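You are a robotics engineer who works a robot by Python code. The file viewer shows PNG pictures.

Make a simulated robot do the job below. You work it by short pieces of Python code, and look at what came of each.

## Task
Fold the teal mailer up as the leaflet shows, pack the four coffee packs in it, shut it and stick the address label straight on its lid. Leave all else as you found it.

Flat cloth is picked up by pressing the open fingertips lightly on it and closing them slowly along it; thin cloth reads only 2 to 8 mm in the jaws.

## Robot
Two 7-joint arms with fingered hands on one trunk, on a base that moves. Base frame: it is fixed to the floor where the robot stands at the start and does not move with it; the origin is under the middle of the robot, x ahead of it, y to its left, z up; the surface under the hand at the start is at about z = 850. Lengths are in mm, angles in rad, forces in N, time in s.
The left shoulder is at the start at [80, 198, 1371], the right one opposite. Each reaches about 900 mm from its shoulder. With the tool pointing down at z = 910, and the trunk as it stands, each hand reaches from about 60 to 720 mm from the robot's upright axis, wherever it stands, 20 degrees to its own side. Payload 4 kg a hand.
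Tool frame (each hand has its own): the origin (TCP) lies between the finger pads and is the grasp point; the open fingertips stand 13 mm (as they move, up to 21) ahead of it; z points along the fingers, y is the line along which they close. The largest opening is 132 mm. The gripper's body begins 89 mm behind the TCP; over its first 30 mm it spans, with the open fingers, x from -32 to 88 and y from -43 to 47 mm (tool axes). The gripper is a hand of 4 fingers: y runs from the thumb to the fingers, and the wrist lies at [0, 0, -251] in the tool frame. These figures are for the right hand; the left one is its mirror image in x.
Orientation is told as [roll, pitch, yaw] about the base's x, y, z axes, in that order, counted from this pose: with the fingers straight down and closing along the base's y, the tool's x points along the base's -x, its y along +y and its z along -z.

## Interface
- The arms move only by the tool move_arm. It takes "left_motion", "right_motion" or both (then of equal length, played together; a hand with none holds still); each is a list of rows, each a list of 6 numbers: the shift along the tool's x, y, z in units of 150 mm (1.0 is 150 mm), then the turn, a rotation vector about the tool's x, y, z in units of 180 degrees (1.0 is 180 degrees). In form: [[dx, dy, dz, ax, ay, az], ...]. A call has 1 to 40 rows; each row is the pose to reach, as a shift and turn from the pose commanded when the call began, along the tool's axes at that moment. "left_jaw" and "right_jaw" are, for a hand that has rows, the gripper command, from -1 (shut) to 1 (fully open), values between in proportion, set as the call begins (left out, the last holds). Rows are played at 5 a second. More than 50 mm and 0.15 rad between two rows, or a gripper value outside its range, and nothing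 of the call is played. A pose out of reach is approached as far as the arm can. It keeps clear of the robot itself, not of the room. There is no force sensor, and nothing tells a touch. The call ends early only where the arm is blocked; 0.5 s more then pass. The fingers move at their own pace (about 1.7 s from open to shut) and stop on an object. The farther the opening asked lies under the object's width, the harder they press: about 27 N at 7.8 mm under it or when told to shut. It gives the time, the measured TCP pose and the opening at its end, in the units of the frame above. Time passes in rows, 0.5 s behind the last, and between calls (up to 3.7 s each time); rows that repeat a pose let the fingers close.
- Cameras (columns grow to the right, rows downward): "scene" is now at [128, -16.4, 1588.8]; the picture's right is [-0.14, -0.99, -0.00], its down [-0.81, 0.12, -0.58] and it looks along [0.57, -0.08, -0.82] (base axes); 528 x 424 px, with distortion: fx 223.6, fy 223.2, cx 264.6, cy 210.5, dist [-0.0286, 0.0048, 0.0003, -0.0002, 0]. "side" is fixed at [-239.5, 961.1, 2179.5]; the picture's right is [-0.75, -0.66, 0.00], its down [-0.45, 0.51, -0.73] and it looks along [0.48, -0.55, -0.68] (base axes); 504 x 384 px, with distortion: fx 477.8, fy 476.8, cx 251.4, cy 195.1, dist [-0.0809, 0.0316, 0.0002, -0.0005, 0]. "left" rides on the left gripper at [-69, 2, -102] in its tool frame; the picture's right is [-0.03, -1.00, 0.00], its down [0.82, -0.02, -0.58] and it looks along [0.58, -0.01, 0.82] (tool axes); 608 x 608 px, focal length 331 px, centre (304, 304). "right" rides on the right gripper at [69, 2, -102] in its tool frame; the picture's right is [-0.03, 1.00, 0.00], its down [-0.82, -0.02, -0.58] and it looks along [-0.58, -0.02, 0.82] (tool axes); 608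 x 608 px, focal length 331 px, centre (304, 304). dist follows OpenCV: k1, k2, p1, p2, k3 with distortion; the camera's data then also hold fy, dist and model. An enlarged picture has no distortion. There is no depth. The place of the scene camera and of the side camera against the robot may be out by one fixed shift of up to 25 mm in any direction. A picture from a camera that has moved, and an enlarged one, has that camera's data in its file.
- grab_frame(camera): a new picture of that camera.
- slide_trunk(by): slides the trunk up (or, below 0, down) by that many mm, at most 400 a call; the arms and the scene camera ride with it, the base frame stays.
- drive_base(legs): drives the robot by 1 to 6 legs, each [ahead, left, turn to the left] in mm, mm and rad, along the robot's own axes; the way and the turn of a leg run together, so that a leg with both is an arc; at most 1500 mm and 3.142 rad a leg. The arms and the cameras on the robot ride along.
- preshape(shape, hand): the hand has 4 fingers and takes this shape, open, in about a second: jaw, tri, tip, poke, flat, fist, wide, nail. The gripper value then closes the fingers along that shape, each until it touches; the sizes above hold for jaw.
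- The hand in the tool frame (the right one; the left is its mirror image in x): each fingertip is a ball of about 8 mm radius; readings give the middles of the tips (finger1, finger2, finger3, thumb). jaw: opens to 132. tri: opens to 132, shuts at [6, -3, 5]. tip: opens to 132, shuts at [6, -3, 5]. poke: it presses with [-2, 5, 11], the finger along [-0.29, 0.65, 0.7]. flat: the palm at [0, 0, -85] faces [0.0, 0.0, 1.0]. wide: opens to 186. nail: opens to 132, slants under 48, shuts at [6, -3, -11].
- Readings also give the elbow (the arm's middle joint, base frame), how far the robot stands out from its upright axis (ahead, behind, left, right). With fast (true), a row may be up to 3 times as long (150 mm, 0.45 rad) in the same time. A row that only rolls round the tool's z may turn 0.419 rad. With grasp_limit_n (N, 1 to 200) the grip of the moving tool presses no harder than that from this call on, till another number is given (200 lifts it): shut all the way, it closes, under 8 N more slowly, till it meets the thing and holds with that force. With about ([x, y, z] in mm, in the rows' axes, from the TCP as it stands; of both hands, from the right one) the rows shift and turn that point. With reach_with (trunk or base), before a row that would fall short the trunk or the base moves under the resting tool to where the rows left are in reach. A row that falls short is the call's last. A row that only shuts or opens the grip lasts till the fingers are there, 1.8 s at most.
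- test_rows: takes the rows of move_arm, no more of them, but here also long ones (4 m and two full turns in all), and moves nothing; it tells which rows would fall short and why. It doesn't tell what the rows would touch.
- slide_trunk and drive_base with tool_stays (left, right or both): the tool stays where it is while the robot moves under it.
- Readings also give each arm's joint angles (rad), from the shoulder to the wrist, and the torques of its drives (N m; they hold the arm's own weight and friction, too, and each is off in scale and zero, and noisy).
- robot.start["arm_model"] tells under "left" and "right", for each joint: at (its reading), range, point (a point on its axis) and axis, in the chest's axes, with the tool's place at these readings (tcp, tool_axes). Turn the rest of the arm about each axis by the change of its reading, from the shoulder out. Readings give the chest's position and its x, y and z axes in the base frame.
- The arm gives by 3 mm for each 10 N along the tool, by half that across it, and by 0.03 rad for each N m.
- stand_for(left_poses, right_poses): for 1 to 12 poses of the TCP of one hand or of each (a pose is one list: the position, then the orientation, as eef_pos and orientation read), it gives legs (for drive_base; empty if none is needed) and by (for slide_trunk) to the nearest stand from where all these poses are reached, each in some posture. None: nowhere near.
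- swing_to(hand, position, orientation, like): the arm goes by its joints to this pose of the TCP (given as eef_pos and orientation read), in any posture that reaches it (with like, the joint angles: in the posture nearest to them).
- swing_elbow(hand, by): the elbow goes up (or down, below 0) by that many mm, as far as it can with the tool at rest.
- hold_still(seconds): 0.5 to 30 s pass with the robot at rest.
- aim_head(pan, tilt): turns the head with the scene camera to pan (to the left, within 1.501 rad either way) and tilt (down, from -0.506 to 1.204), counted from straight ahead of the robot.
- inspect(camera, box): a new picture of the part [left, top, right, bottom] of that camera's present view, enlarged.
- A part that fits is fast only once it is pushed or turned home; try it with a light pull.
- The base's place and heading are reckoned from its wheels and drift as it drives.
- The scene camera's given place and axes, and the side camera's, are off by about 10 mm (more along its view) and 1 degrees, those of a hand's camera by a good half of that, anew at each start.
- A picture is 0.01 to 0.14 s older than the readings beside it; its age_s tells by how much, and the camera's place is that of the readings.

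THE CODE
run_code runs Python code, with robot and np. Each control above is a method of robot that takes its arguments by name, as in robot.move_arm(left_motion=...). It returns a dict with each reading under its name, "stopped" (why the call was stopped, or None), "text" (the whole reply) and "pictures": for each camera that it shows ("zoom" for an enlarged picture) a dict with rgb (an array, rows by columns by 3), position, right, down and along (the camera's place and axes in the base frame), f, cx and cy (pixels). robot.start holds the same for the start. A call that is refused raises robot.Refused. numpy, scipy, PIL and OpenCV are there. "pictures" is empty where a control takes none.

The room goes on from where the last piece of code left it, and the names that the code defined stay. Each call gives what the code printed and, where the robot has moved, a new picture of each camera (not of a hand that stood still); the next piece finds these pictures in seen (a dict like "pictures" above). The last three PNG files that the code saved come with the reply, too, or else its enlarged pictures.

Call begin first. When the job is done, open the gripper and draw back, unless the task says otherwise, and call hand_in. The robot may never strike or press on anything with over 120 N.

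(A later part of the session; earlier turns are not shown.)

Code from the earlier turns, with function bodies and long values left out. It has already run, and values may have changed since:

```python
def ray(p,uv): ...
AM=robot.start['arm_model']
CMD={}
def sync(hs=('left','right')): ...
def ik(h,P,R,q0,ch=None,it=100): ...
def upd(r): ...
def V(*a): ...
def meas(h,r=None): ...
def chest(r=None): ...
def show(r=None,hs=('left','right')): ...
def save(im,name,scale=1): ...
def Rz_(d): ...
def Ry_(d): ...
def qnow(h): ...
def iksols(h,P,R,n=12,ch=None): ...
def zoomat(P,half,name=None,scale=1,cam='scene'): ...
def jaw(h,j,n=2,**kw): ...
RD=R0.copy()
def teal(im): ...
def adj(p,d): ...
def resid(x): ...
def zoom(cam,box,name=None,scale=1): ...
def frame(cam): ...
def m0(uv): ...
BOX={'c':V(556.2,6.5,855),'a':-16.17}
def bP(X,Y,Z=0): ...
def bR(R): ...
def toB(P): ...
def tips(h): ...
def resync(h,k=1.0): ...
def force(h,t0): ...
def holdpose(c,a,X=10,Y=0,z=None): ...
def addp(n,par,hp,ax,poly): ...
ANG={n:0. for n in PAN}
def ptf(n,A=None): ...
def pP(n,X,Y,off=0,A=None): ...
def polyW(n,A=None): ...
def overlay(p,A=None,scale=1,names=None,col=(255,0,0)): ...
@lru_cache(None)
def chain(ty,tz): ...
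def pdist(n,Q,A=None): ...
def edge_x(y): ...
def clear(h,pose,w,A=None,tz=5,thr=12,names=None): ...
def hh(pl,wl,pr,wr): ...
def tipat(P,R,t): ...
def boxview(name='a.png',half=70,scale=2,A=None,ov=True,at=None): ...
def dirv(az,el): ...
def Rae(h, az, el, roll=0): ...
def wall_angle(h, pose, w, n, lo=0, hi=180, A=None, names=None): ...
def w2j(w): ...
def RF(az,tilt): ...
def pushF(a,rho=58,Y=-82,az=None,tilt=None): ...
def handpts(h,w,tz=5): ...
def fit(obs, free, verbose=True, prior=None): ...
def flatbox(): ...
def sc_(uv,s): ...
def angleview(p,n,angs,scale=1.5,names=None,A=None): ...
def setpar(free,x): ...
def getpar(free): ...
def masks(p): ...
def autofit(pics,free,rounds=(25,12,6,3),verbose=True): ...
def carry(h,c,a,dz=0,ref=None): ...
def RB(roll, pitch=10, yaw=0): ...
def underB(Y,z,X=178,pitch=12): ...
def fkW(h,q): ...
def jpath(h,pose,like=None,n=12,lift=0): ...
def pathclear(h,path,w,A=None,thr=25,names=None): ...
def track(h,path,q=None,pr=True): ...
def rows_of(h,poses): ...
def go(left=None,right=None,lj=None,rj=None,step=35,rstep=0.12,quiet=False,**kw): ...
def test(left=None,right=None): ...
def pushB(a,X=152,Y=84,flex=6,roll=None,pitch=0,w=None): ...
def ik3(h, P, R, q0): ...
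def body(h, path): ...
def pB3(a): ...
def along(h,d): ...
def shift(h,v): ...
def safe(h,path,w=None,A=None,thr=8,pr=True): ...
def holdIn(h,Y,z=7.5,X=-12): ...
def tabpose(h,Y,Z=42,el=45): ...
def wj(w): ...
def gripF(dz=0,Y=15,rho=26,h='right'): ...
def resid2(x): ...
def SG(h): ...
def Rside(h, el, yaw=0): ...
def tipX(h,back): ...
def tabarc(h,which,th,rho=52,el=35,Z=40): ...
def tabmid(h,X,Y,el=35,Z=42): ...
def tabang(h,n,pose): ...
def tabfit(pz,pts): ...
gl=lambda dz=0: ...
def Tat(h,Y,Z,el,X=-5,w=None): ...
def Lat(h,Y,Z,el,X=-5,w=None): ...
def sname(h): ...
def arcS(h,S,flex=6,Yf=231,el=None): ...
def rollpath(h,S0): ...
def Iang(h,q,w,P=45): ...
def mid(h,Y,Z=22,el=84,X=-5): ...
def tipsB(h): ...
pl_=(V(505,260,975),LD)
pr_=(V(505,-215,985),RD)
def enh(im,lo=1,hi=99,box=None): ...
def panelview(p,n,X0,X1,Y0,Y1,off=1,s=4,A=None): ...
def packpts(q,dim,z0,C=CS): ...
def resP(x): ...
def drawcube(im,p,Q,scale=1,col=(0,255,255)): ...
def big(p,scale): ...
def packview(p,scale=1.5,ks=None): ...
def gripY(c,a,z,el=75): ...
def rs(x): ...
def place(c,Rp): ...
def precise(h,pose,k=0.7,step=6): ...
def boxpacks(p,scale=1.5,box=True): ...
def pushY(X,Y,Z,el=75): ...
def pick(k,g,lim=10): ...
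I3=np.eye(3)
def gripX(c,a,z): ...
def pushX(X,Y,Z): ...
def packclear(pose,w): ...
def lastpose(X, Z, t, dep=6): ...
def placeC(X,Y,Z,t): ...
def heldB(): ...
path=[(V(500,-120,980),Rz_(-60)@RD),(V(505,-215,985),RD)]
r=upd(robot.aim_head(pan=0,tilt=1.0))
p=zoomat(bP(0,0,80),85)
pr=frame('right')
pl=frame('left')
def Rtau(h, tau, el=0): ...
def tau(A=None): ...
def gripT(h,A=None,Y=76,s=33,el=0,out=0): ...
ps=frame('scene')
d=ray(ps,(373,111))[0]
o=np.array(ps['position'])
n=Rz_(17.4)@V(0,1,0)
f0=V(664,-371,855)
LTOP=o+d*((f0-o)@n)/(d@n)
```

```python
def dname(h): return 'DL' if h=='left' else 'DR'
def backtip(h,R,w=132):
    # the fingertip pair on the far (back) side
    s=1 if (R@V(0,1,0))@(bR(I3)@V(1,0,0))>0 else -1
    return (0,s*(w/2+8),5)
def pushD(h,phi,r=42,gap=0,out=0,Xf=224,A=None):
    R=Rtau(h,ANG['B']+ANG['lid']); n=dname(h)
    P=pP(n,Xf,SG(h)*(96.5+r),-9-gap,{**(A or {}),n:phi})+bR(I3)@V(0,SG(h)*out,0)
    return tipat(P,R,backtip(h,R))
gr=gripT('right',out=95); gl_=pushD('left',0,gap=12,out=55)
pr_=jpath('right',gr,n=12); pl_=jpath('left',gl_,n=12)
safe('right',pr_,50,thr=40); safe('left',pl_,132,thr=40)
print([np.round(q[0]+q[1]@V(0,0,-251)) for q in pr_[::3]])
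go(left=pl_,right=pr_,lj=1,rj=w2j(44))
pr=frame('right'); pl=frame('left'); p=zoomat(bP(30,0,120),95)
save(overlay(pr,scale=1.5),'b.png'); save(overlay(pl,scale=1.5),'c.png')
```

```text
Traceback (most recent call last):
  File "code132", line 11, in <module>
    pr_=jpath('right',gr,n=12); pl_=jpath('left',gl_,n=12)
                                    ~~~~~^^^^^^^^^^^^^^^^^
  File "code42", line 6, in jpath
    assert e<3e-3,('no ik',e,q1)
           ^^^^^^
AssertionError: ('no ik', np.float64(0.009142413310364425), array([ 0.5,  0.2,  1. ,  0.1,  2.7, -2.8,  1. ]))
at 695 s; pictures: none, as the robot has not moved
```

```python
def pushD(h,phi,r=40,gap=0,out=0,Xf=240,A=None,el=20,yaw=8):
    A={**ANG,**(A or {})}
    R=Rz_(SG(h)*yaw)@Rtau(h,A['B']+A['lid'],el); n=dname(h)
    P=pP(n,Xf,SG(h)*(96.5+r),-9-gap,{**A,n:phi})+bR(I3)@V(0,SG(h)*out,0)
    t=V(*backtip(h,R)); t[0]=18 if (R@V(1,0,0))[2]>0 else -18
    return tipat(P,R,t)
gl_=pushD('left',0,gap=16,out=45)
print(iksols('left',*gl_,n=3), np.round(gl_[1][:,2],2))
for phi in (0,15,30,45,60,75,90,105,122):
    q=pushD('left',phi); print(phi,np.round(toB(q[0])),clear('left',q,132,{'DL':phi},thr=15),iksols('left',*q,n=1))
```

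```text
[[0.5, -0.12, 1.48, 0.12, 2.08, -2.4, 0.76]] [ 0.1 -0.9 -0.3]
0 [ 18. 137. 156.] {'DL': (-4.8, -15)} [[0.42, -0.33, 1.63, 0.2, 2.02, -2.28, 0.72]]
15 [  7. 138. 157.] {'DL': (0.0, 4)} [[0.43, -0.39, 1.62, 0.29, 2.05, -2.32, 0.77]]
30 [ -3. 136. 157.] {'DL': (-0.0, 4)} [[0.44, -0.45, 1.62, 0.38, 2.07, -2.34, 0.81]]
45 [-13. 131. 158.] {'DL': (0.0, 4)} [[0.44, -0.51, 1.62, 0.47, 2.09, -2.36, 0.84]]
60 [-21. 125. 158.] {'DL': (0.0, 4)} [[0.43, -0.57, 1.61, 0.55, 2.09, -2.35, 0.86]]
75 [-28. 116. 159.] {'DL': (-0.0, 4)} [[0.42, -0.62, 1.62, 0.6, 2.08, -2.34, 0.86]]
90 [-31. 106. 159.] {'DL': (0.0, 4)} [[0.4, -0.66, 1.62, 0.65, 2.06, -2.3, 0.85]]
105 [-32.  95. 159.] {'DL': (-0.0, 4)} [[0.37, -0.68, 1.62, 0.67, 2.04, -2.26, 0.84]]
122 [-30.  83. 159.] {'DL': (0.0, 4)} [[0.33, -0.69, 1.62, 0.68, 2.01, -2.21, 0.82]]
at 695 s; pictures: none, as the robot has not moved
```

```python
def arcD(h,phi,**k):
    return pushD(h,phi,el=np.interp(phi,[0,60],[20,12]),yaw=np.interp(phi,[0,75],[3,-8]),**k)
gl_=arcD('left',0,gap=16,out=45)
print(iksols('left',*gl_,n=1),clear('left',gl_,132,thr=25))
for phi in (0,15,30,45,60,75,90,105,122):
    q=arcD('left',phi); print(phi,np.round(toB(q[0])),clear('left',q,132,{'DL':phi},thr=15),iksols('left',*q,n=1))
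pr_=jpath('right',gr,n=12); pl_=jpath('left',gl_,n=12)
print(body('right',pr_),pathclear('right',pr_,50,thr=40)); print(body('left',pl_),pathclear('left',pl_,132,thr=40))
print([np.round(q[0]+q[1]@V(0,0,-251)) for q in pr_[::3]])
```

```text
[[0.49, 0.01, 1.34, 0.15, 2.19, -2.56, 0.86]] {}
0 [ 18. 143. 156.] {'DL': (-3.1, -15)} [[0.42, -0.19, 1.54, 0.13, 2.09, -2.41, 0.77]]
15 [  8. 147. 156.] {'DL': (0.0, 4)} [[0.43, -0.18, 1.51, 0.14, 2.19, -2.51, 0.82]]
30 [ -2. 147. 157.] {'DL': (-0.0, 4)} [[0.44, -0.17, 1.47, 0.17, 2.29, -2.62, 0.9]]
45 [-12. 145. 157.] {'DL': (0.0, 4)} [[0.44, -0.16, 1.47, 0.13, 2.38, -2.7, 0.94]]
60 [-19. 140. 157.] {'DL': (0.0, 4)} [[0.43, -0.15, 1.47, 0.07, 2.45, -2.77, 0.96]]
75 [-25. 135. 157.] {'DL': (-0.0, 4)} [[0.41, -0.14, 1.47, 0.06, 2.5, -2.83, 1.01]]
90 [-29. 124. 158.] {'DL': (-0.0, 4)} [[0.4, -0.18, 1.51, 0.07, 2.45, -2.77, 0.97]]
105 [-30. 114. 158.] {'DL': (-0.0, 4)} [[0.37, -0.22, 1.51, 0.13, 2.43, -2.73, 0.95]]
122 [-27. 102. 157.] {'DL': (0.0, 4)} [[0.35, -0.24, 1.49, 0.18, 2.39, -2.67, 0.92]]
(-0.18, [0.15, -0.4, 1.63, 0.77, 1.39, -2.83, -0.29]) {'DR': (25.6, 4)}
(-0.11, [0.16, -0.46, 1.63, 0.82, 1.27, -2.72, -0.4]) {'DL': (3.8, 4)}
[array([ 525., -240., 1242.]), array([ 579., -313., 1239.]), array([ 616., -375., 1202.]), array([ 631., -409., 1140.])]
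at 695 s; pictures: none, as the robot has not moved
```

```python
def arcD(h,phi,**k):
    return pushD(h,phi,el=np.interp(phi,[0,60],[20,13]),yaw=np.interp(phi,[0,75],[3,-3]),**k)
gl_=arcD('left',0,gap=16,out=45)
pl_=jpath('left',gl_,n=12); pl_=[(P+V(0,22*np.sin(np.pi*(i+1)/12),0),R) for i,(P,R) in enumerate(pl_)]
safe('right',pr_,50,thr=40); safe('left',pl_,132,thr=40)
go(left=pl_,right=pr_,lj=1,rj=w2j(44))
pr=frame('right'); pl=frame('left'); p=zoomat(bP(30,0,120),95)
save(overlay(pr,scale=1.5),'b.png'); save(overlay(pl,scale=1.5),'c.png')
```

```text
right ['right hand would fall short: row 3, 6, 7, 8, 9, 10, 11 (row 3: joint 3, 6 at its end (1 is at the shoulder); short by 14.0 mm and 0.175 rad; another posture of the arm reaches the last pose; with reach_with the robot looks for a place from which the rows are in reach)']
right body (-0.18, [0.15, -0.4, 1.63, 0.77, 1.39, -2.83, -0.29]) clear {'DR': (25.6, 4)}
Traceback (most recent call last):
  File "code135", line 5, in <module>
    safe('right',pr_,50,thr=40); safe('left',pl_,132,thr=40)
    ~~~~^^^^^^^^^^^^^^^^^^^^^^^
  File "code57", line 8, in safe
    assert ok
           ^^
AssertionError
at 695 s; pictures: scene, side
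```

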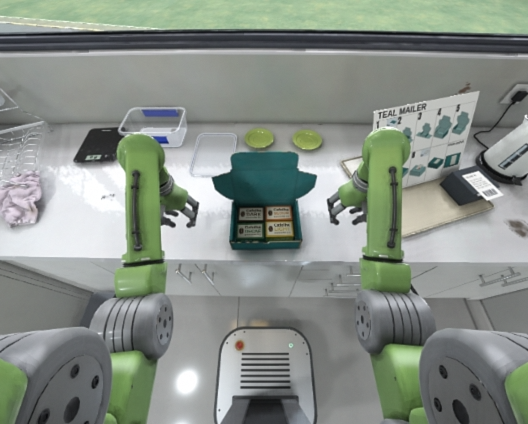

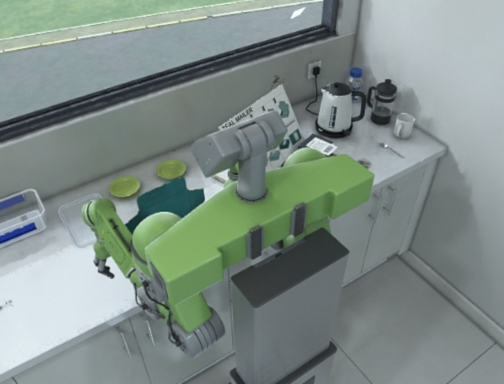

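```python
def jpath2(h,pose,like=None,n=12):
    q0=qnow(h); q1,e=ik(h,*pose,q0 if like is None else like)
    assert e<3e-3,('no ik',e,q1)
    a0=fkW(h,q0); a1=fkW(h,q1); out=[]
    for t in np.linspace(0,1,n+1)[1:]:
        P,R=fkW(h,q0+(q1-q0)*t)
        out.append((P+(CMD[h][0]-a0[0])*(1-t)+(pose[0]-a1[0])*t,R))
    out[-1]=pose
    return out
gr=gripT('right',out=85,el=8)
pr_=jpath2('right',gr); pl_=jpath2('left',gl_)
print([np.round(toB(q[0])) for q in pr_[::2]]); print([np.round(toB(q[0])) for q in pl_[::2]])
print(test(right=pr_),test(left=pl_))
print(body('right',pr_),pathclear('right',pr_,50,thr=40)); print(body('left',pl_),pathclear('left',pl_,132,thr=40))
```

```text
[array([ -21., -214.,  118.]), array([  -5., -186.,  105.]), array([  12., -163.,  109.]), array([  32., -148.,  130.]), array([  54., -145.,  165.]), array([  77., -155.,  212.])]
[array([-21., 231., 111.]), array([-16., 212.,  96.]), array([-10., 195.,  92.]), array([ -1., 183.,  98.]), array([ 11., 178., 115.]), array([ 26., 182., 140.])]
True True
(-0.14, [0.12, -0.44, 1.6, 0.81, 1.24, -2.67, -0.41]) {'DR': (-11.2, -27), 'lid': (20.0, 4), 'T': (28.2, 4)}
(-0.08, [0.14, -0.5, 1.63, 0.82, 1.18, -2.62, -0.48]) {'DL': (-8.2, 4), 'lid': (37.0, 4)}
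at 695 s; pictures: scene, side
```

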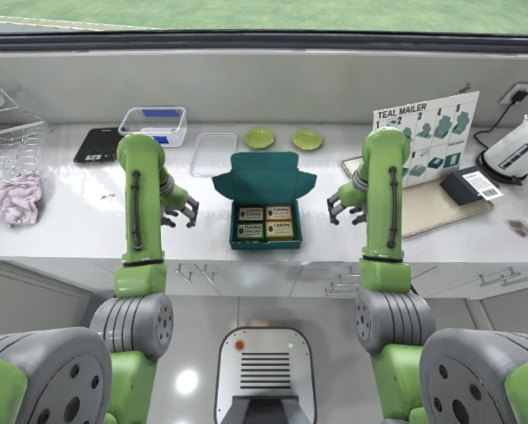

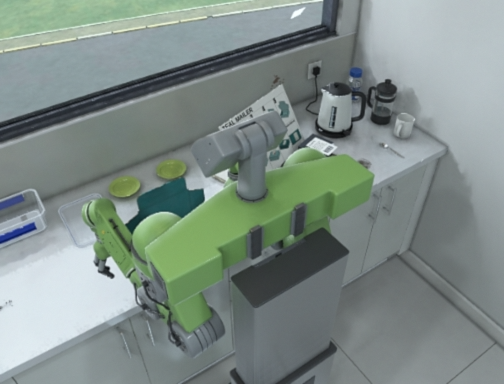

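```python
via=(gr[0]+bR(I3)@V(-85,5,0),Rtau('right',tau(),15))
pr_=jpath2('right',via,n=11)+[gr]
print(test(right=pr_),body('right',pr_),pathclear('right',pr_,44,thr=40)); print(pathclear('left',pl_,31,thr=40),[clear('left',gl_,w,thr=30) for w in (60,90,110,132)])
```

```text
Traceback (most recent call last):
  File "code137", line 2, in <module>
    pr_=jpath2('right',via,n=11)+[gr]
        ~~~~~~^^^^^^^^^^^^^^^^^^
  File "code136", line 3, in jpath2
    assert e<3e-3,('no ik',e,q1)
           ^^^^^^
AssertionError: ('no ik', np.float64(0.006633039265843987), array([ 0.5, -0.1,  1.6,  0.1,  2.6, -2.8,  1.2]))
at 695 s; pictures: none, as the robot has not moved
```

```python
base_=jpath2('right',gr,n=12)
def bulge(path,v,pw=1.0):
    n=len(path); return [(P+np.array(v,float)*np.sin(np.pi*((i+1)/n)**pw),R) for i,(P,R) in enumerate(path)]
for v in ((0,-30,0),(0,-30,25),(0,-40,20),(-15,-25,35),(0,-20,45)):
    q=bulge(base_,v,2.0); print(v,test(right=q),body('right',q)[0],pathclear('right',q,36,thr=40))
print(pathclear('left',pl_,31,thr=40),[clear('left',gl_,w,thr=30) for w in (60,90,110,132)])
```

```text
(0, -30, 0) True -0.14 {'DR': (1.2, -9)}
(0, -30, 25) True -0.14 {'DR': (6.1, -9)}
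(0, -40, 20) True -0.14 {'DR': (13.6, -9)}
(-15, -25, 35) True -0.13 {'DR': (9.5, -9)}
(0, -20, 45) True -0.14 {'DR': (-0.1, -9)}
{'DL': (21.2, -8)} [{'DL': (17.5, 4)}, {'DL': (16.2, 4)}, {'DL': (20.0, 4)}, {'DL': (27.1, 4)}]
at 695 s; pictures: scene, side
```

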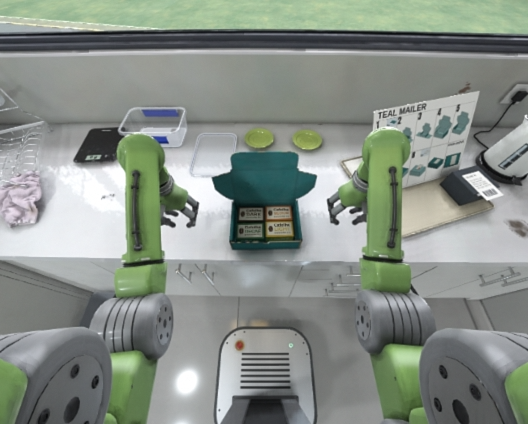

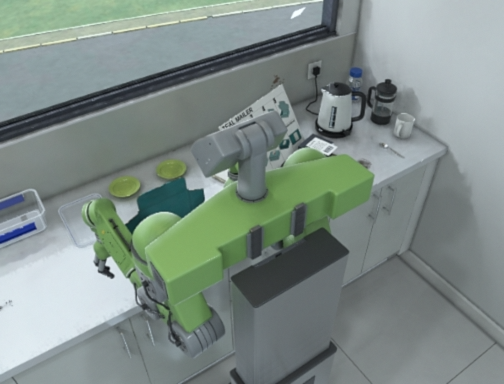

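```python
pr_=bulge(base_,(-5,-46,22),2.0)
safe('right',pr_,36,thr=40); safe('left',pl_,31,thr=40)
print([np.round(q[0]+q[1]@V(0,0,-251)) for q in pr_[5::2]])
go(left=pl_,right=pr_)
jaw('left',1,n=7)
pr=frame('right'); pl=frame('left'); p=zoomat(bP(30,0,120),95)
save(overlay(pr,scale=1.5),'b.png'); save(overlay(pl,scale=1.5),'c.png')
```

```text
right body (-0.14, [0.12, -0.44, 1.6, 0.81, 1.24, -2.67, -0.4]) clear {'DR': (19.8, -9)}
left body (-0.08, [0.14, -0.5, 1.63, 0.82, 1.18, -2.62, -0.48]) clear {'DL': (21.2, -8)}
[array([ 584., -329., 1179.]), array([ 603., -374., 1169.]), array([ 618., -400., 1153.]), array([ 631., -397., 1127.])]
t 700.6 stopped None
  left [ 558.1  203.8 1009.3] rpy [-10.  -69.8 -76.1] w 31.0 err [-1.8 -0.6  0.7] [-0.1  0.1  0. ] q [0.5, 0.01, 1.42, 0.02, 2.16, -2.54, 0.8]
  right [ 621.4 -147.3 1092. ] rpy [ -22.8   81.4 -110.9] w 35.9 err [-1.7  1.1 -0. ] [ 0.  -0.   0.2] q [0.41, 0.4, 1.07, 0.02, 2.48, -2.64, 1.01]
at 703 s; pictures: scene, right, left, side, b.png, c.png
```

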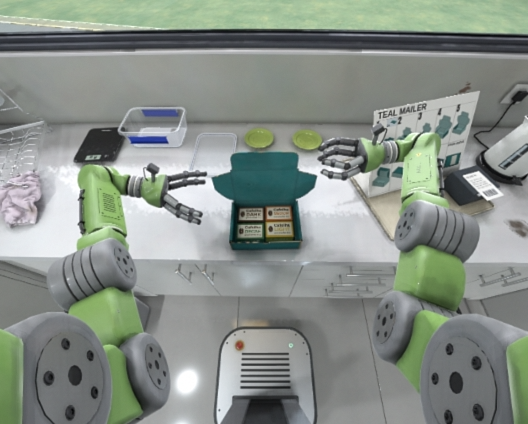

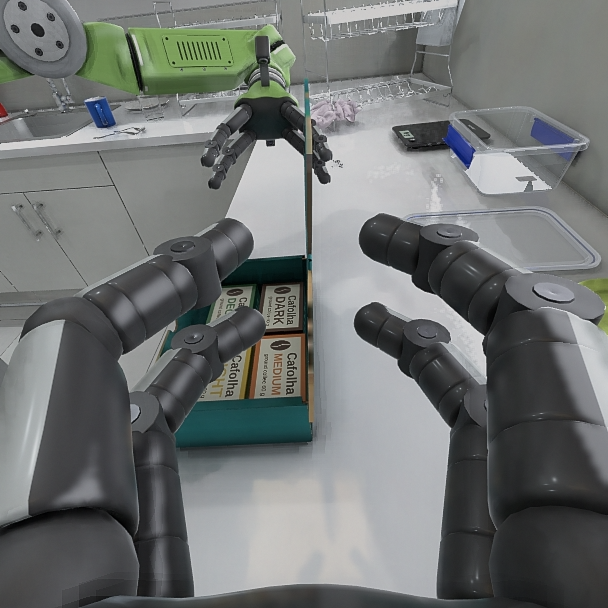

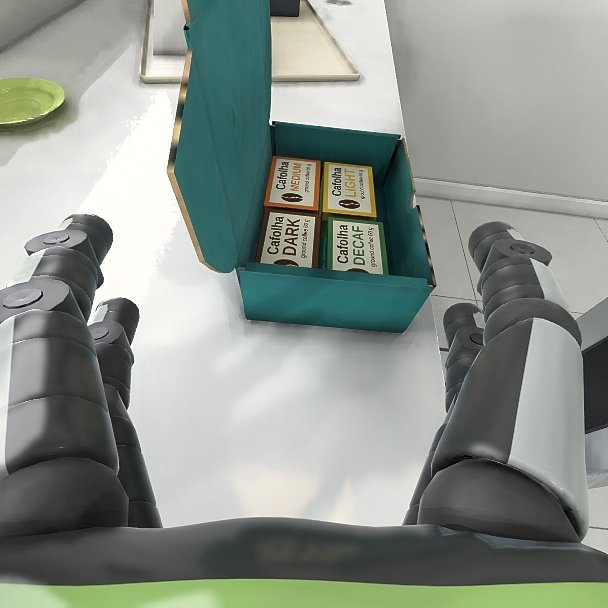

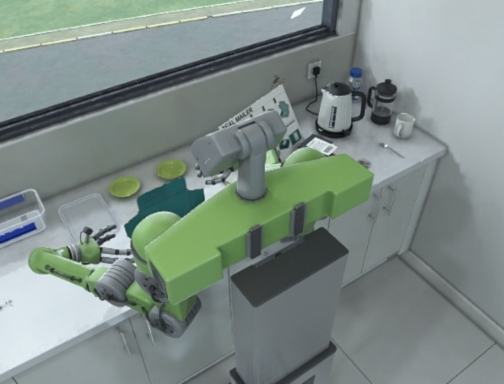

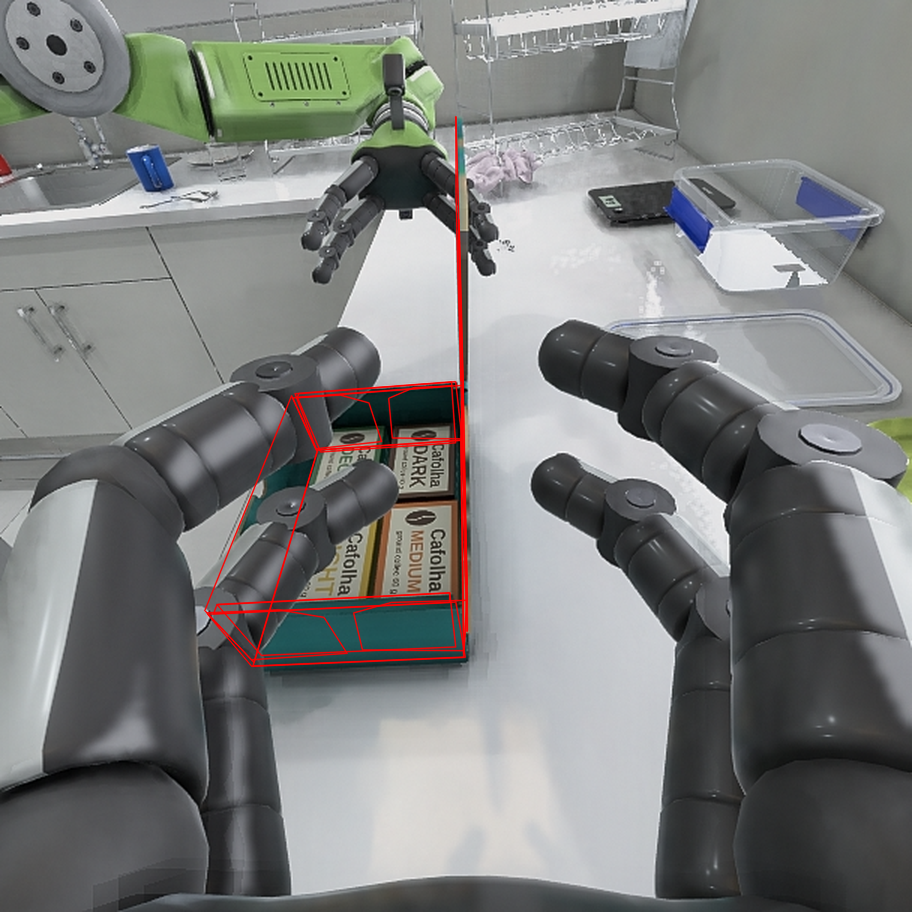

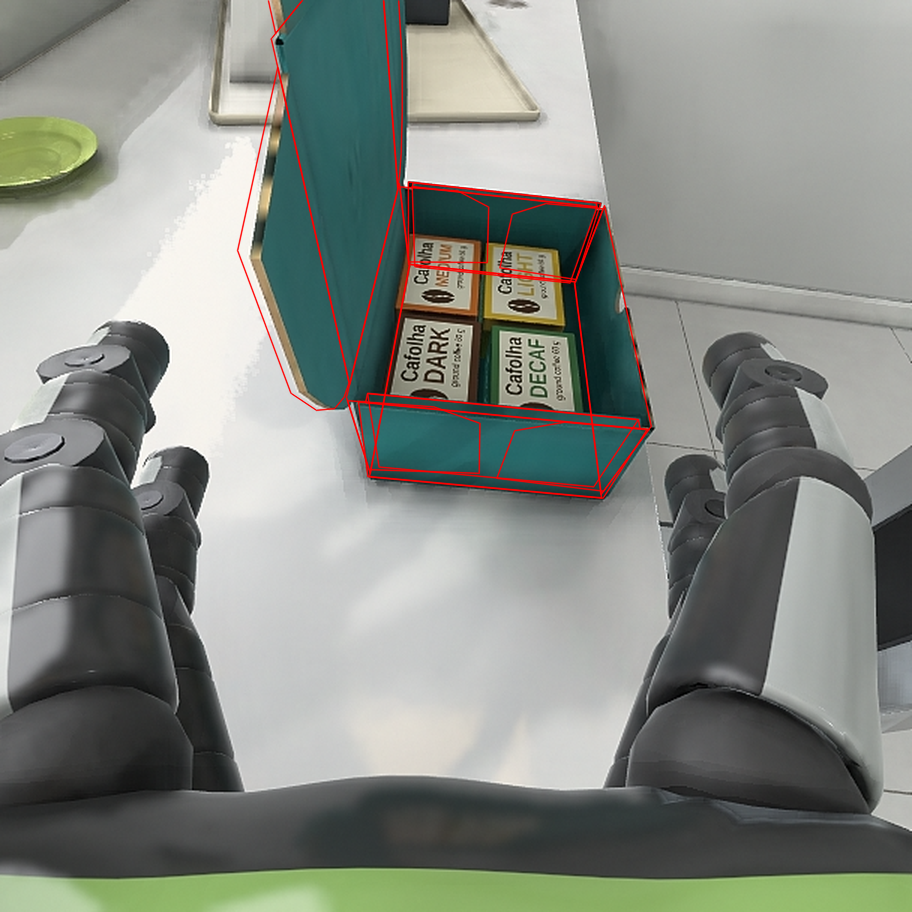

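```python
autofit([p,pr,pl],['x','y','a','B','lid','F'],rounds=(8,5,3))
save(overlay(pl,scale=1.5),'c.png'); save(overlay(p,scale=1.6),'b.png')
z=zoom('left',[150,0,460,340]); save(overlay(z,scale=1.5),'a.png')
```

```text
{'x': 530.7, 'y': 15.3, 'a': 1.6, 'B': 86.9, 'lid': -1.5, 'F': 88.7} n 661 med 0.77
at 703 s; pictures: c.png, b.png, a.png
```

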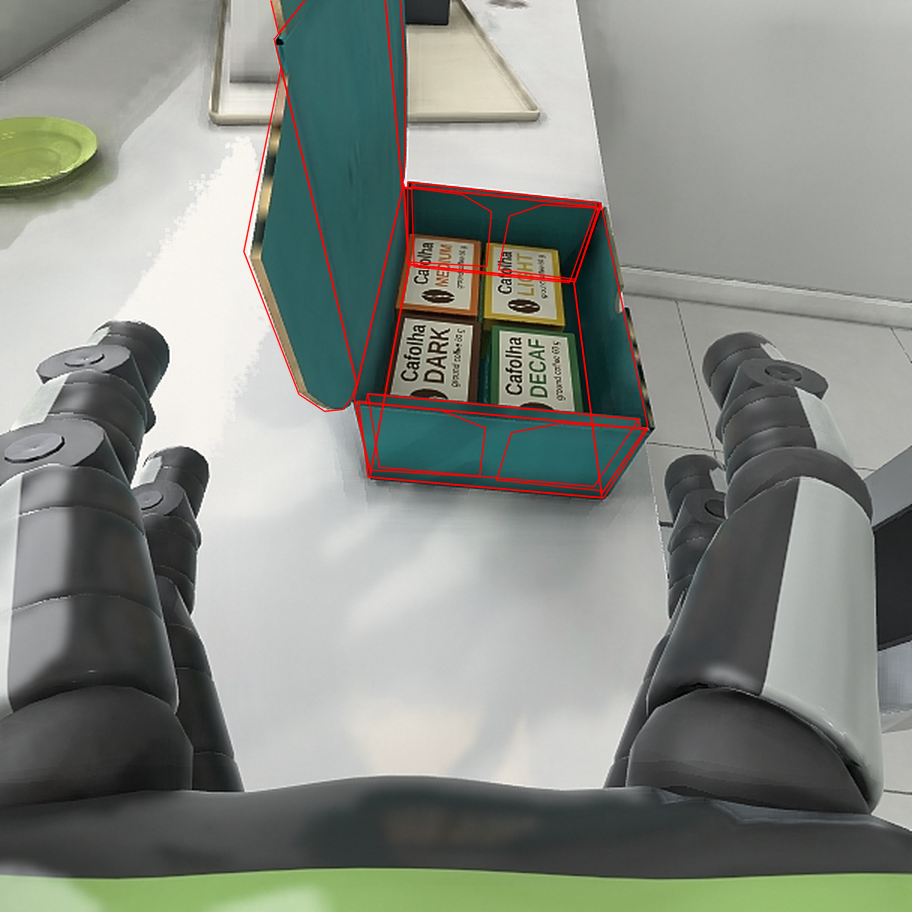

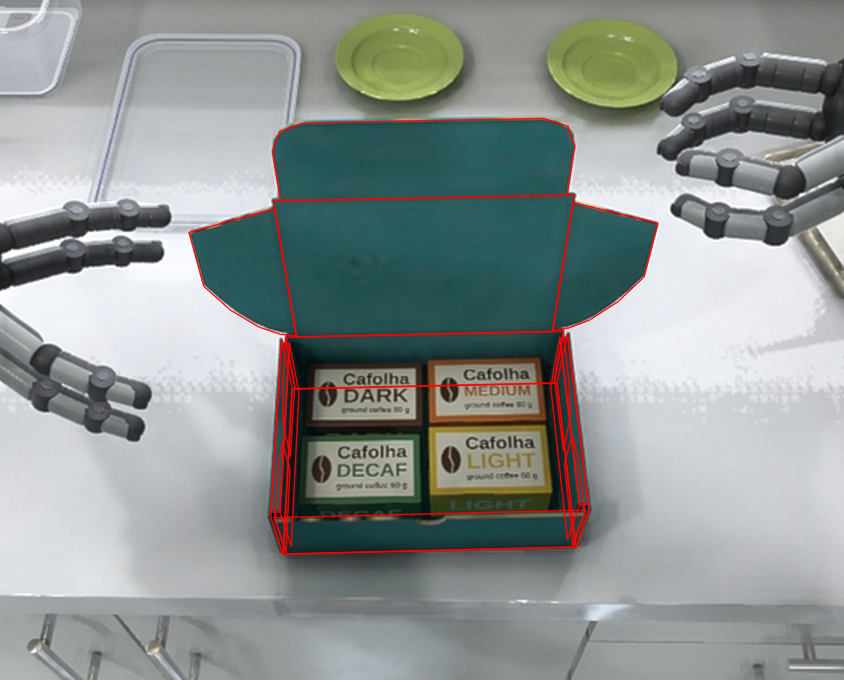

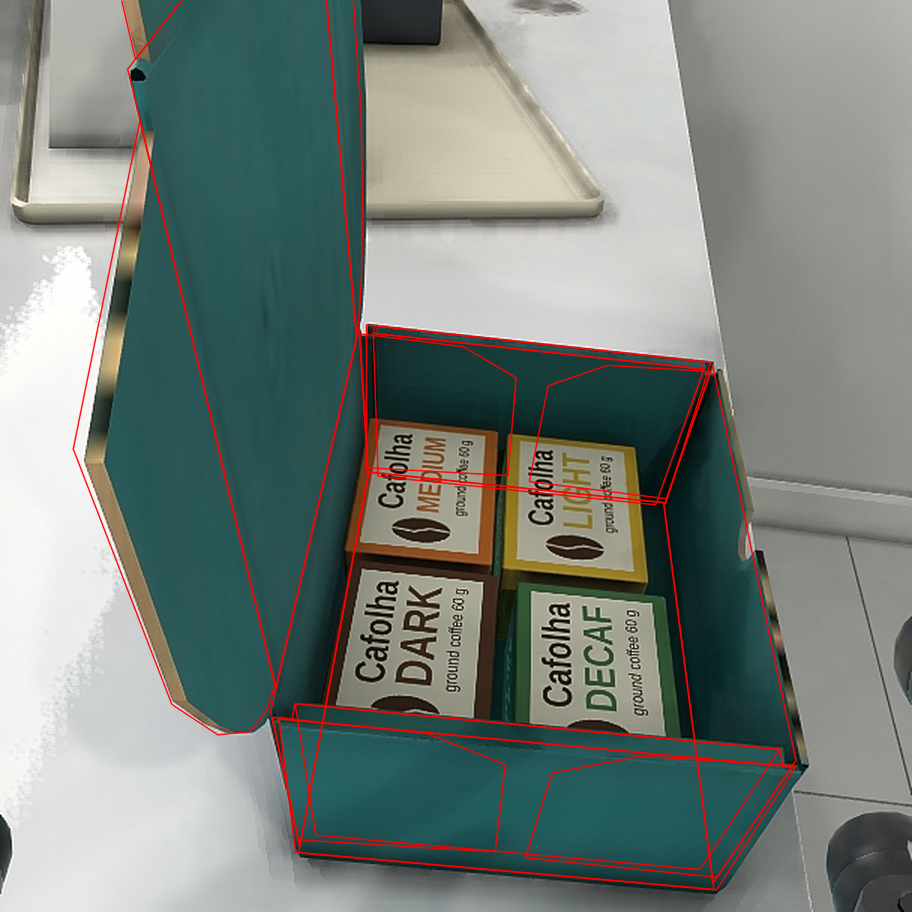

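```python
ANG.update(B=87,lid=-1.0)
g0=gripT('right',el=6)
safe('right',[gripT('right',out=30,el=6),g0],36,thr=20)
go(right=gripT('right',out=25,el=6),step=15,quiet=True); precise('right',g0,0.7,8)
print(tipsB('right'), toB(g0[0]))
go(right=[CMD['right']]*3,rj=w2j(12),quiet=True)
save(frame('right')['rgb'],'a.png')
r=jaw('right',-1,n=4,grasp_limit_n=200); show(r,['right']); print(tipsB('right'))
```

```text
right body (-0.77, [0.26, 0.21, 1.13, 0.23, 2.35, -2.37, 0.92]) clear {'T': (17.0, 4)}
[[114.  -73.8 257. ]
 [111.6 -76.7 220.4]
 [ 61.3 -76.9 224. ]
 [ 62.2 -73.1 259.7]] [ 86.5 -81.  238.5]
t 709.1 stopped None
  right [ 620.5  -62.7 1093.2] rpy [ -33.2   82.8 -121.4] w 0.0 err [-0.6  1.7  1.7] [-0.  -0.1  0.1] q [0.26, 0.2, 1.19, 0.16, 2.34, -2.36, 0.9]
[[ 96.1 -73.8 256.1]
 [ 93.6 -77.7 221.1]
 [ 80.7 -77.7 221. ]
 [ 83.8 -74.3 257.8]]
at 709 s; pictures: scene, right, side, a.png
```

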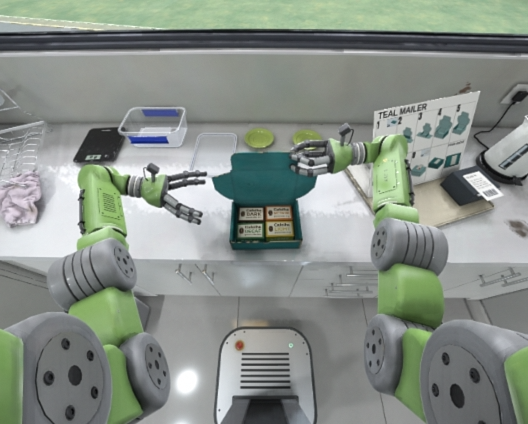

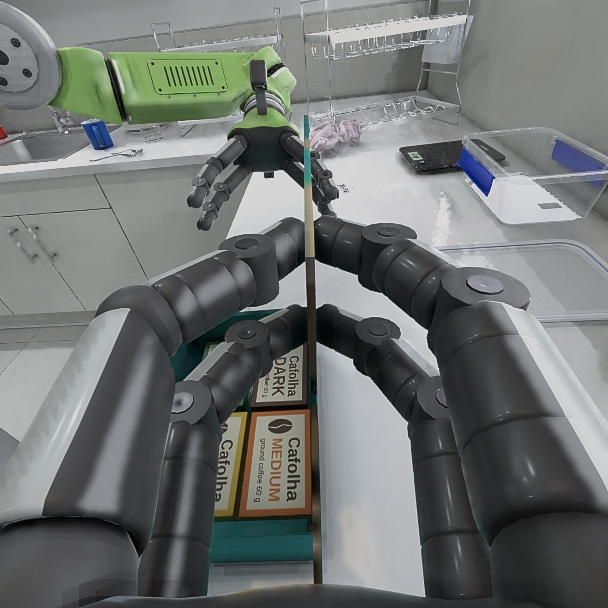

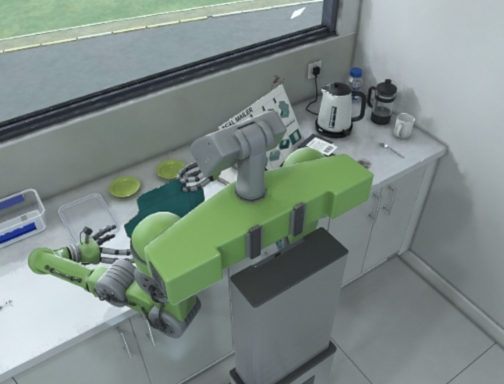

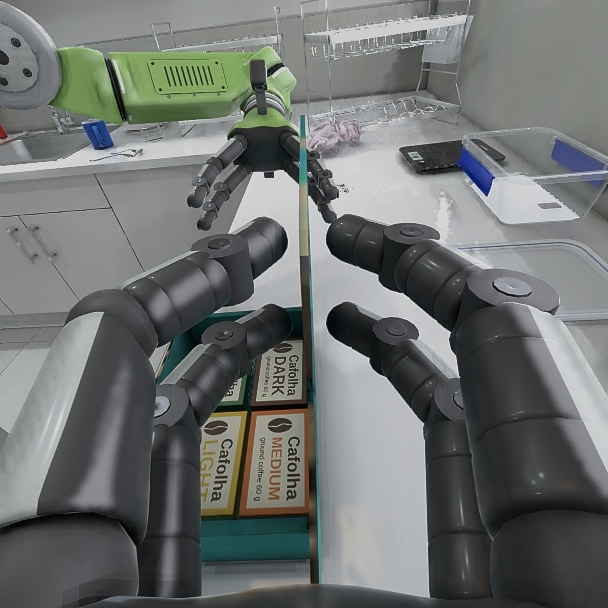

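```python
pth=[arcD('left',0,gap=16,r=50),arcD('left',0,gap=4,r=50)]
safe('left',pth+[arcD('left',ph,r=50) for ph in (15,30,45,60,75,90,105,122)])
go(left=pth,step=10,quiet=True)
go(left=[arcD('left',ph,r=50) for ph in (10,20,30)],step=3)
pr=frame('right'); pl=frame('left'); p=zoomat(bP(30,0,120),95)
A={'DL':30}
save(overlay(pl,A,scale=1.5),'c.png'); save(overlay(p,A,scale=1.6),'b.png')
```

```text
left body (-0.07, [0.35, -0.47, 1.6, 0.35, 2.28, -2.51, 0.87]) clear 
t 713.2 stopped None
  left [ 512.9  167.4 1012.2] rpy [-14.6 -73.  -73.6] w 132.1 err [-3.  -1.   0.5] [-0.   0.2  0.2] q [0.48, -0.26, 1.66, 0.02, 2.23, -2.57, 0.82]
at 713 s; pictures: scene, left, side, c.png, b.png
```

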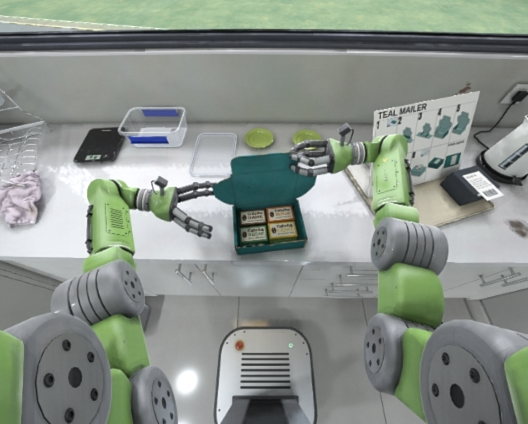

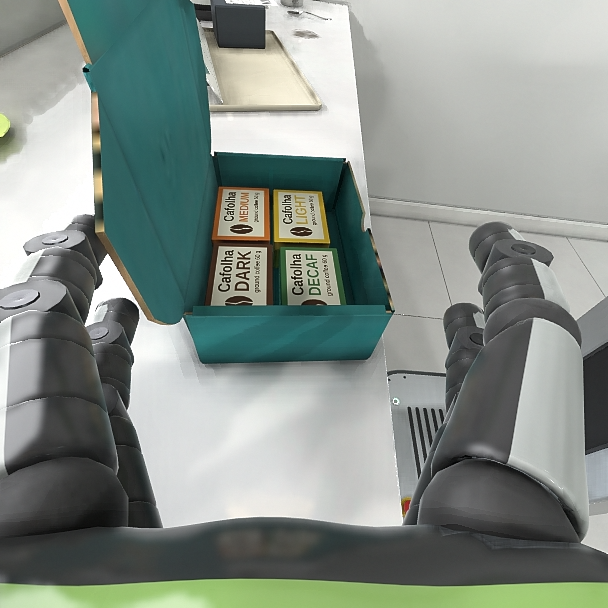

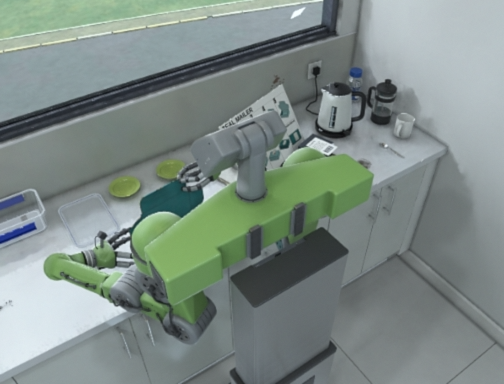

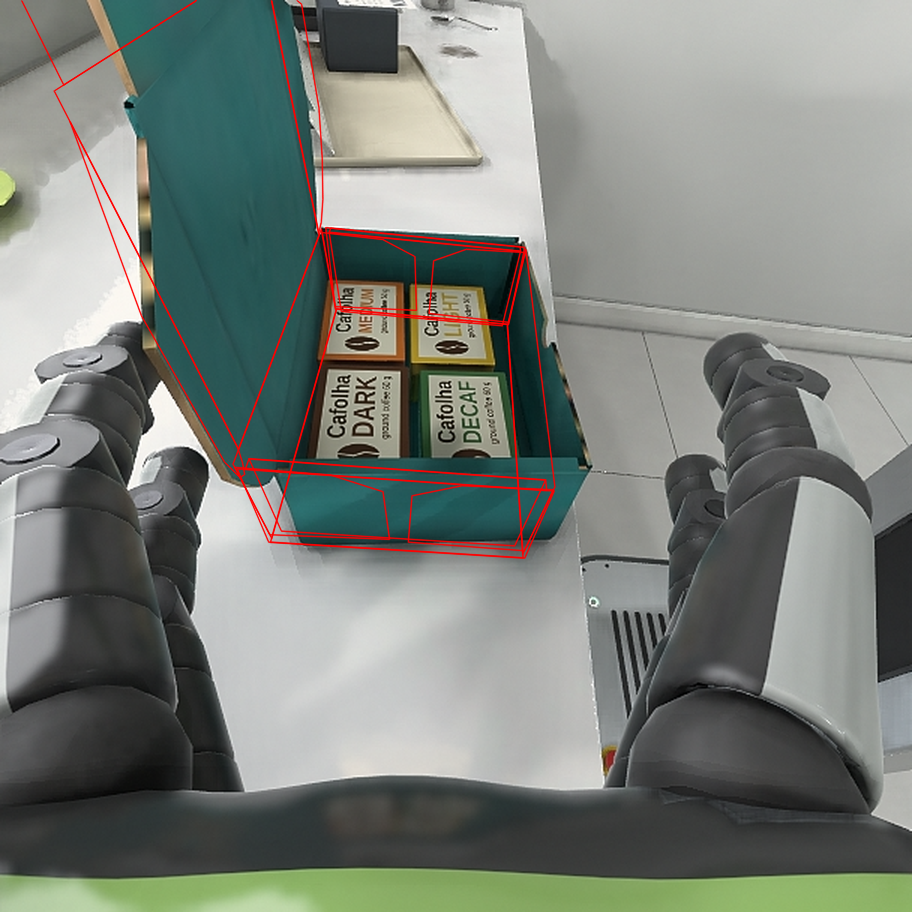

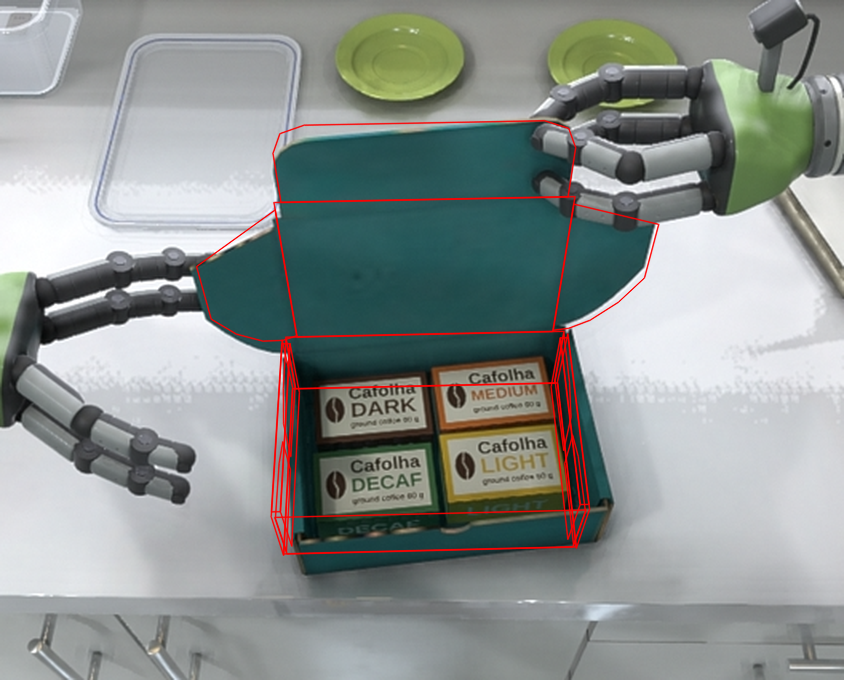

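```python
go(left=[arcD('left',12,r=50),arcD('left',8,r=50,out=40)],step=8)
pr=frame('right'); pl=frame('left'); p=zoomat(bP(30,0,120),95)
BOX['a']=7.5; BOX['c'][:2]=(523,6)
autofit([p,pr,pl],['x','y','a','B','lid','DL'],rounds=(15,8,5,3))
save(overlay(pl,scale=1.5),'c.png'); save(overlay(p,scale=1.6),'b.png'); save(overlay(pr,scale=1.5),'a.png')
print(tipsB('right'),toB(gripT('right',el=6)[0]),toB(meas('right')[0]))
```

```text
t 715.0 stopped None
  left [ 532.   210.3 1011.2] rpy [-12.5 -70.5 -74. ] w 132.1 err [-1.6  0.1  0.4] [0.  0.1 0.3] q [0.55, -0.1, 1.52, 0.03, 2.25, -2.65, 0.88]
{'x': 524.8, 'y': 5.9, 'a': 7.2, 'B': 85.9, 'lid': 0.6, 'DL': 4.5} n 580 med 0.96
[[ 94.8 -74.5 256.9]
 [ 92.  -78.1 221.9]
 [ 78.7 -77.6 222.4]
 [ 82.5 -73.8 258.7]] [ 86.3 -81.  238.5] [ 85.7 -80.3 240.5]
at 715 s; pictures: scene, left, side, c.png, b.png, a.png
```

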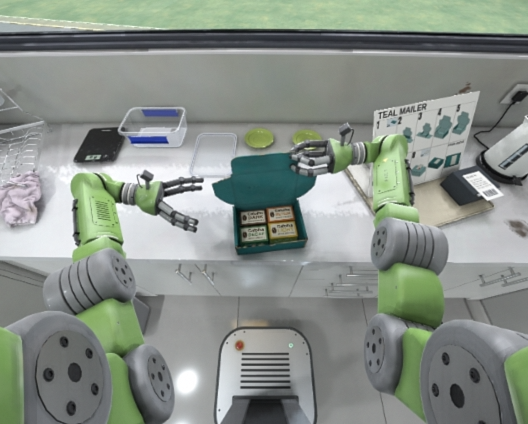

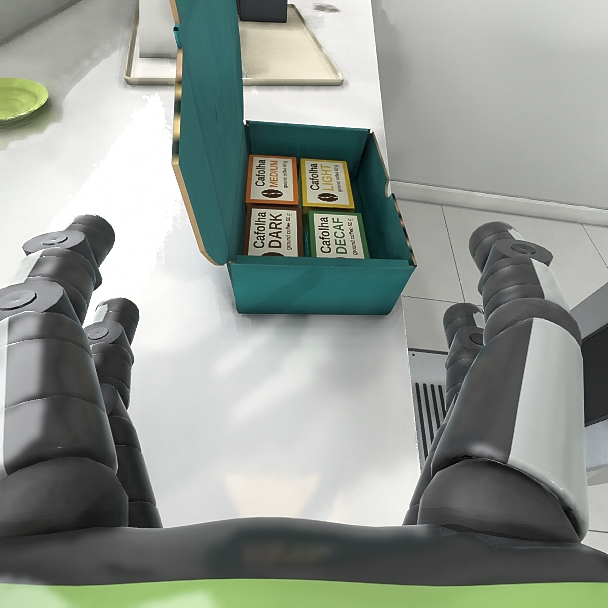

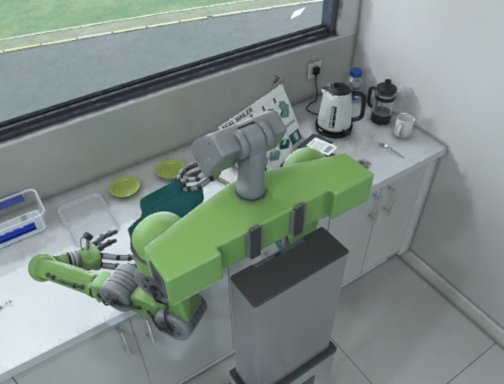

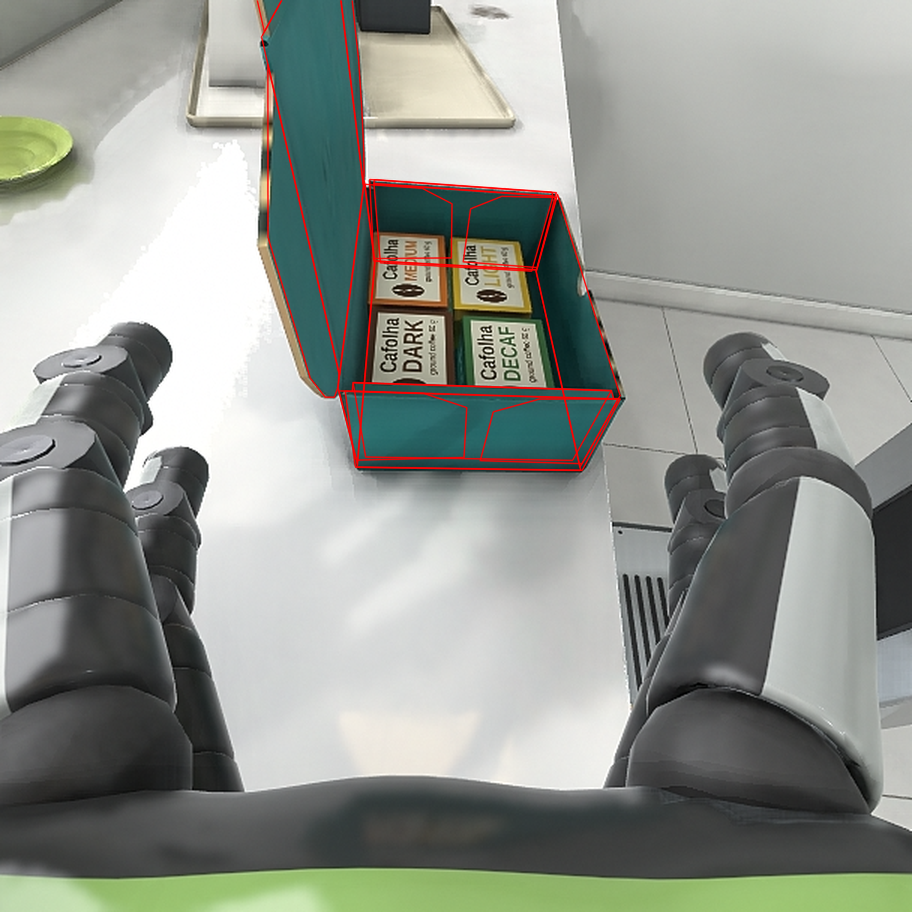

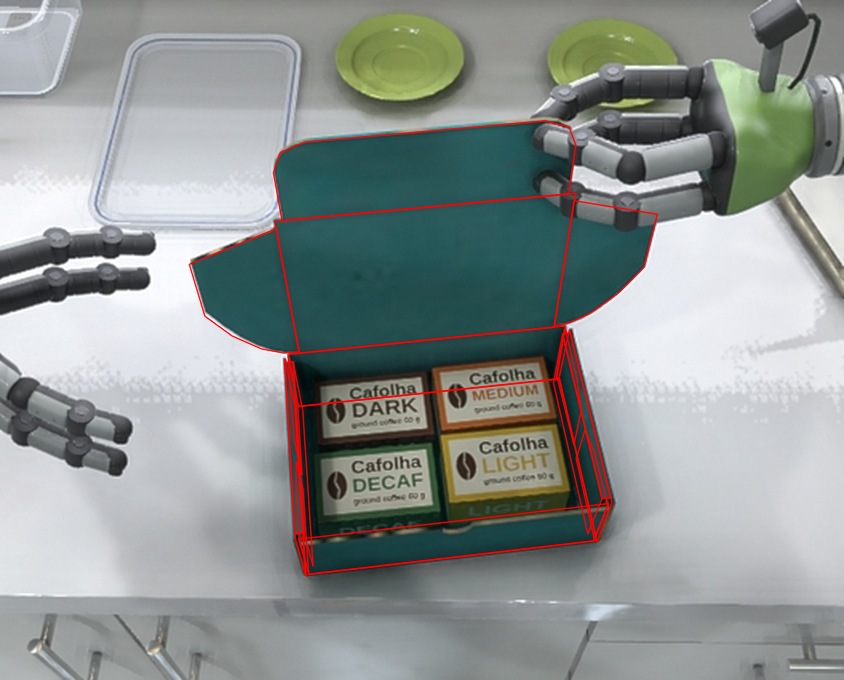

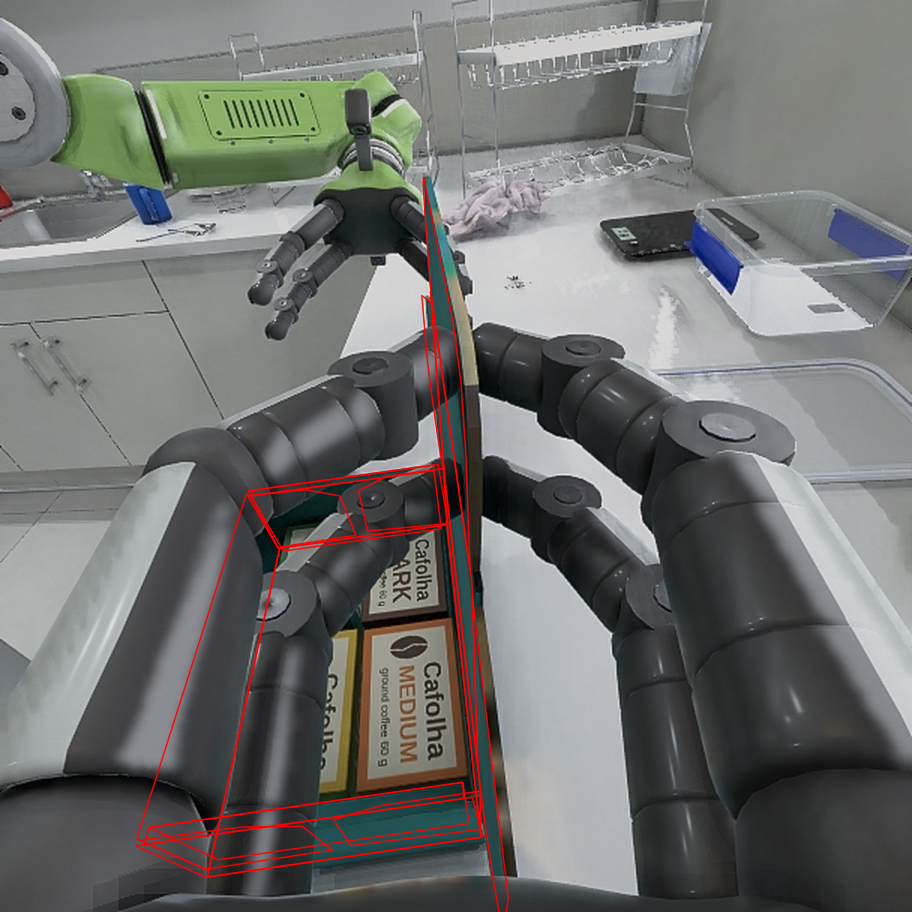

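```python
def gripW(h,Z=50,X=-28,el=76,Y=104.5): return tipat(bP(X,SG(h)*Y,Z),Rside(h,el),(0,0,5))
gw=gripW('left'); up=(gw[0]-gw[1][:,2]*50,gw[1])
jaw('left',w2j(30),n=7)
pth=bulge(jpath2('left',up),(-10,25,25))
safe('left',pth,30,thr=30)
print(pathclear('left',pth+[gw],30,thr=15))
go(left=pth)
pl=frame('left'); save(overlay(pl,scale=1.5),'c.png')
```

```text
left body (-0.12, [0.1, -0.46, 1.46, 0.93, 1.71, -2.79, 0.22]) clear {'DL': (16.5, -42), 'SL': (27.6, 4), 'PL': (27.5, 4), 'IL': (27.6, 4)}
{'PL': (7.0, 4), 'IL': (7.0, 4), 'FL': (11.2, 4), 'SL': (10.3, 4)}
t 723.7 stopped None
  left [479.2 118.7 957.3] rpy [  14.1   -0.3 -172.6] w 29.9 err [-3.1 -0.6  0.4] [-0.1  0.3  0.2] q [-0.09, -0.58, 1.37, 1.25, 1.35, -2.62, -0.15]
at 724 s; pictures: scene, left, side, c.png
```

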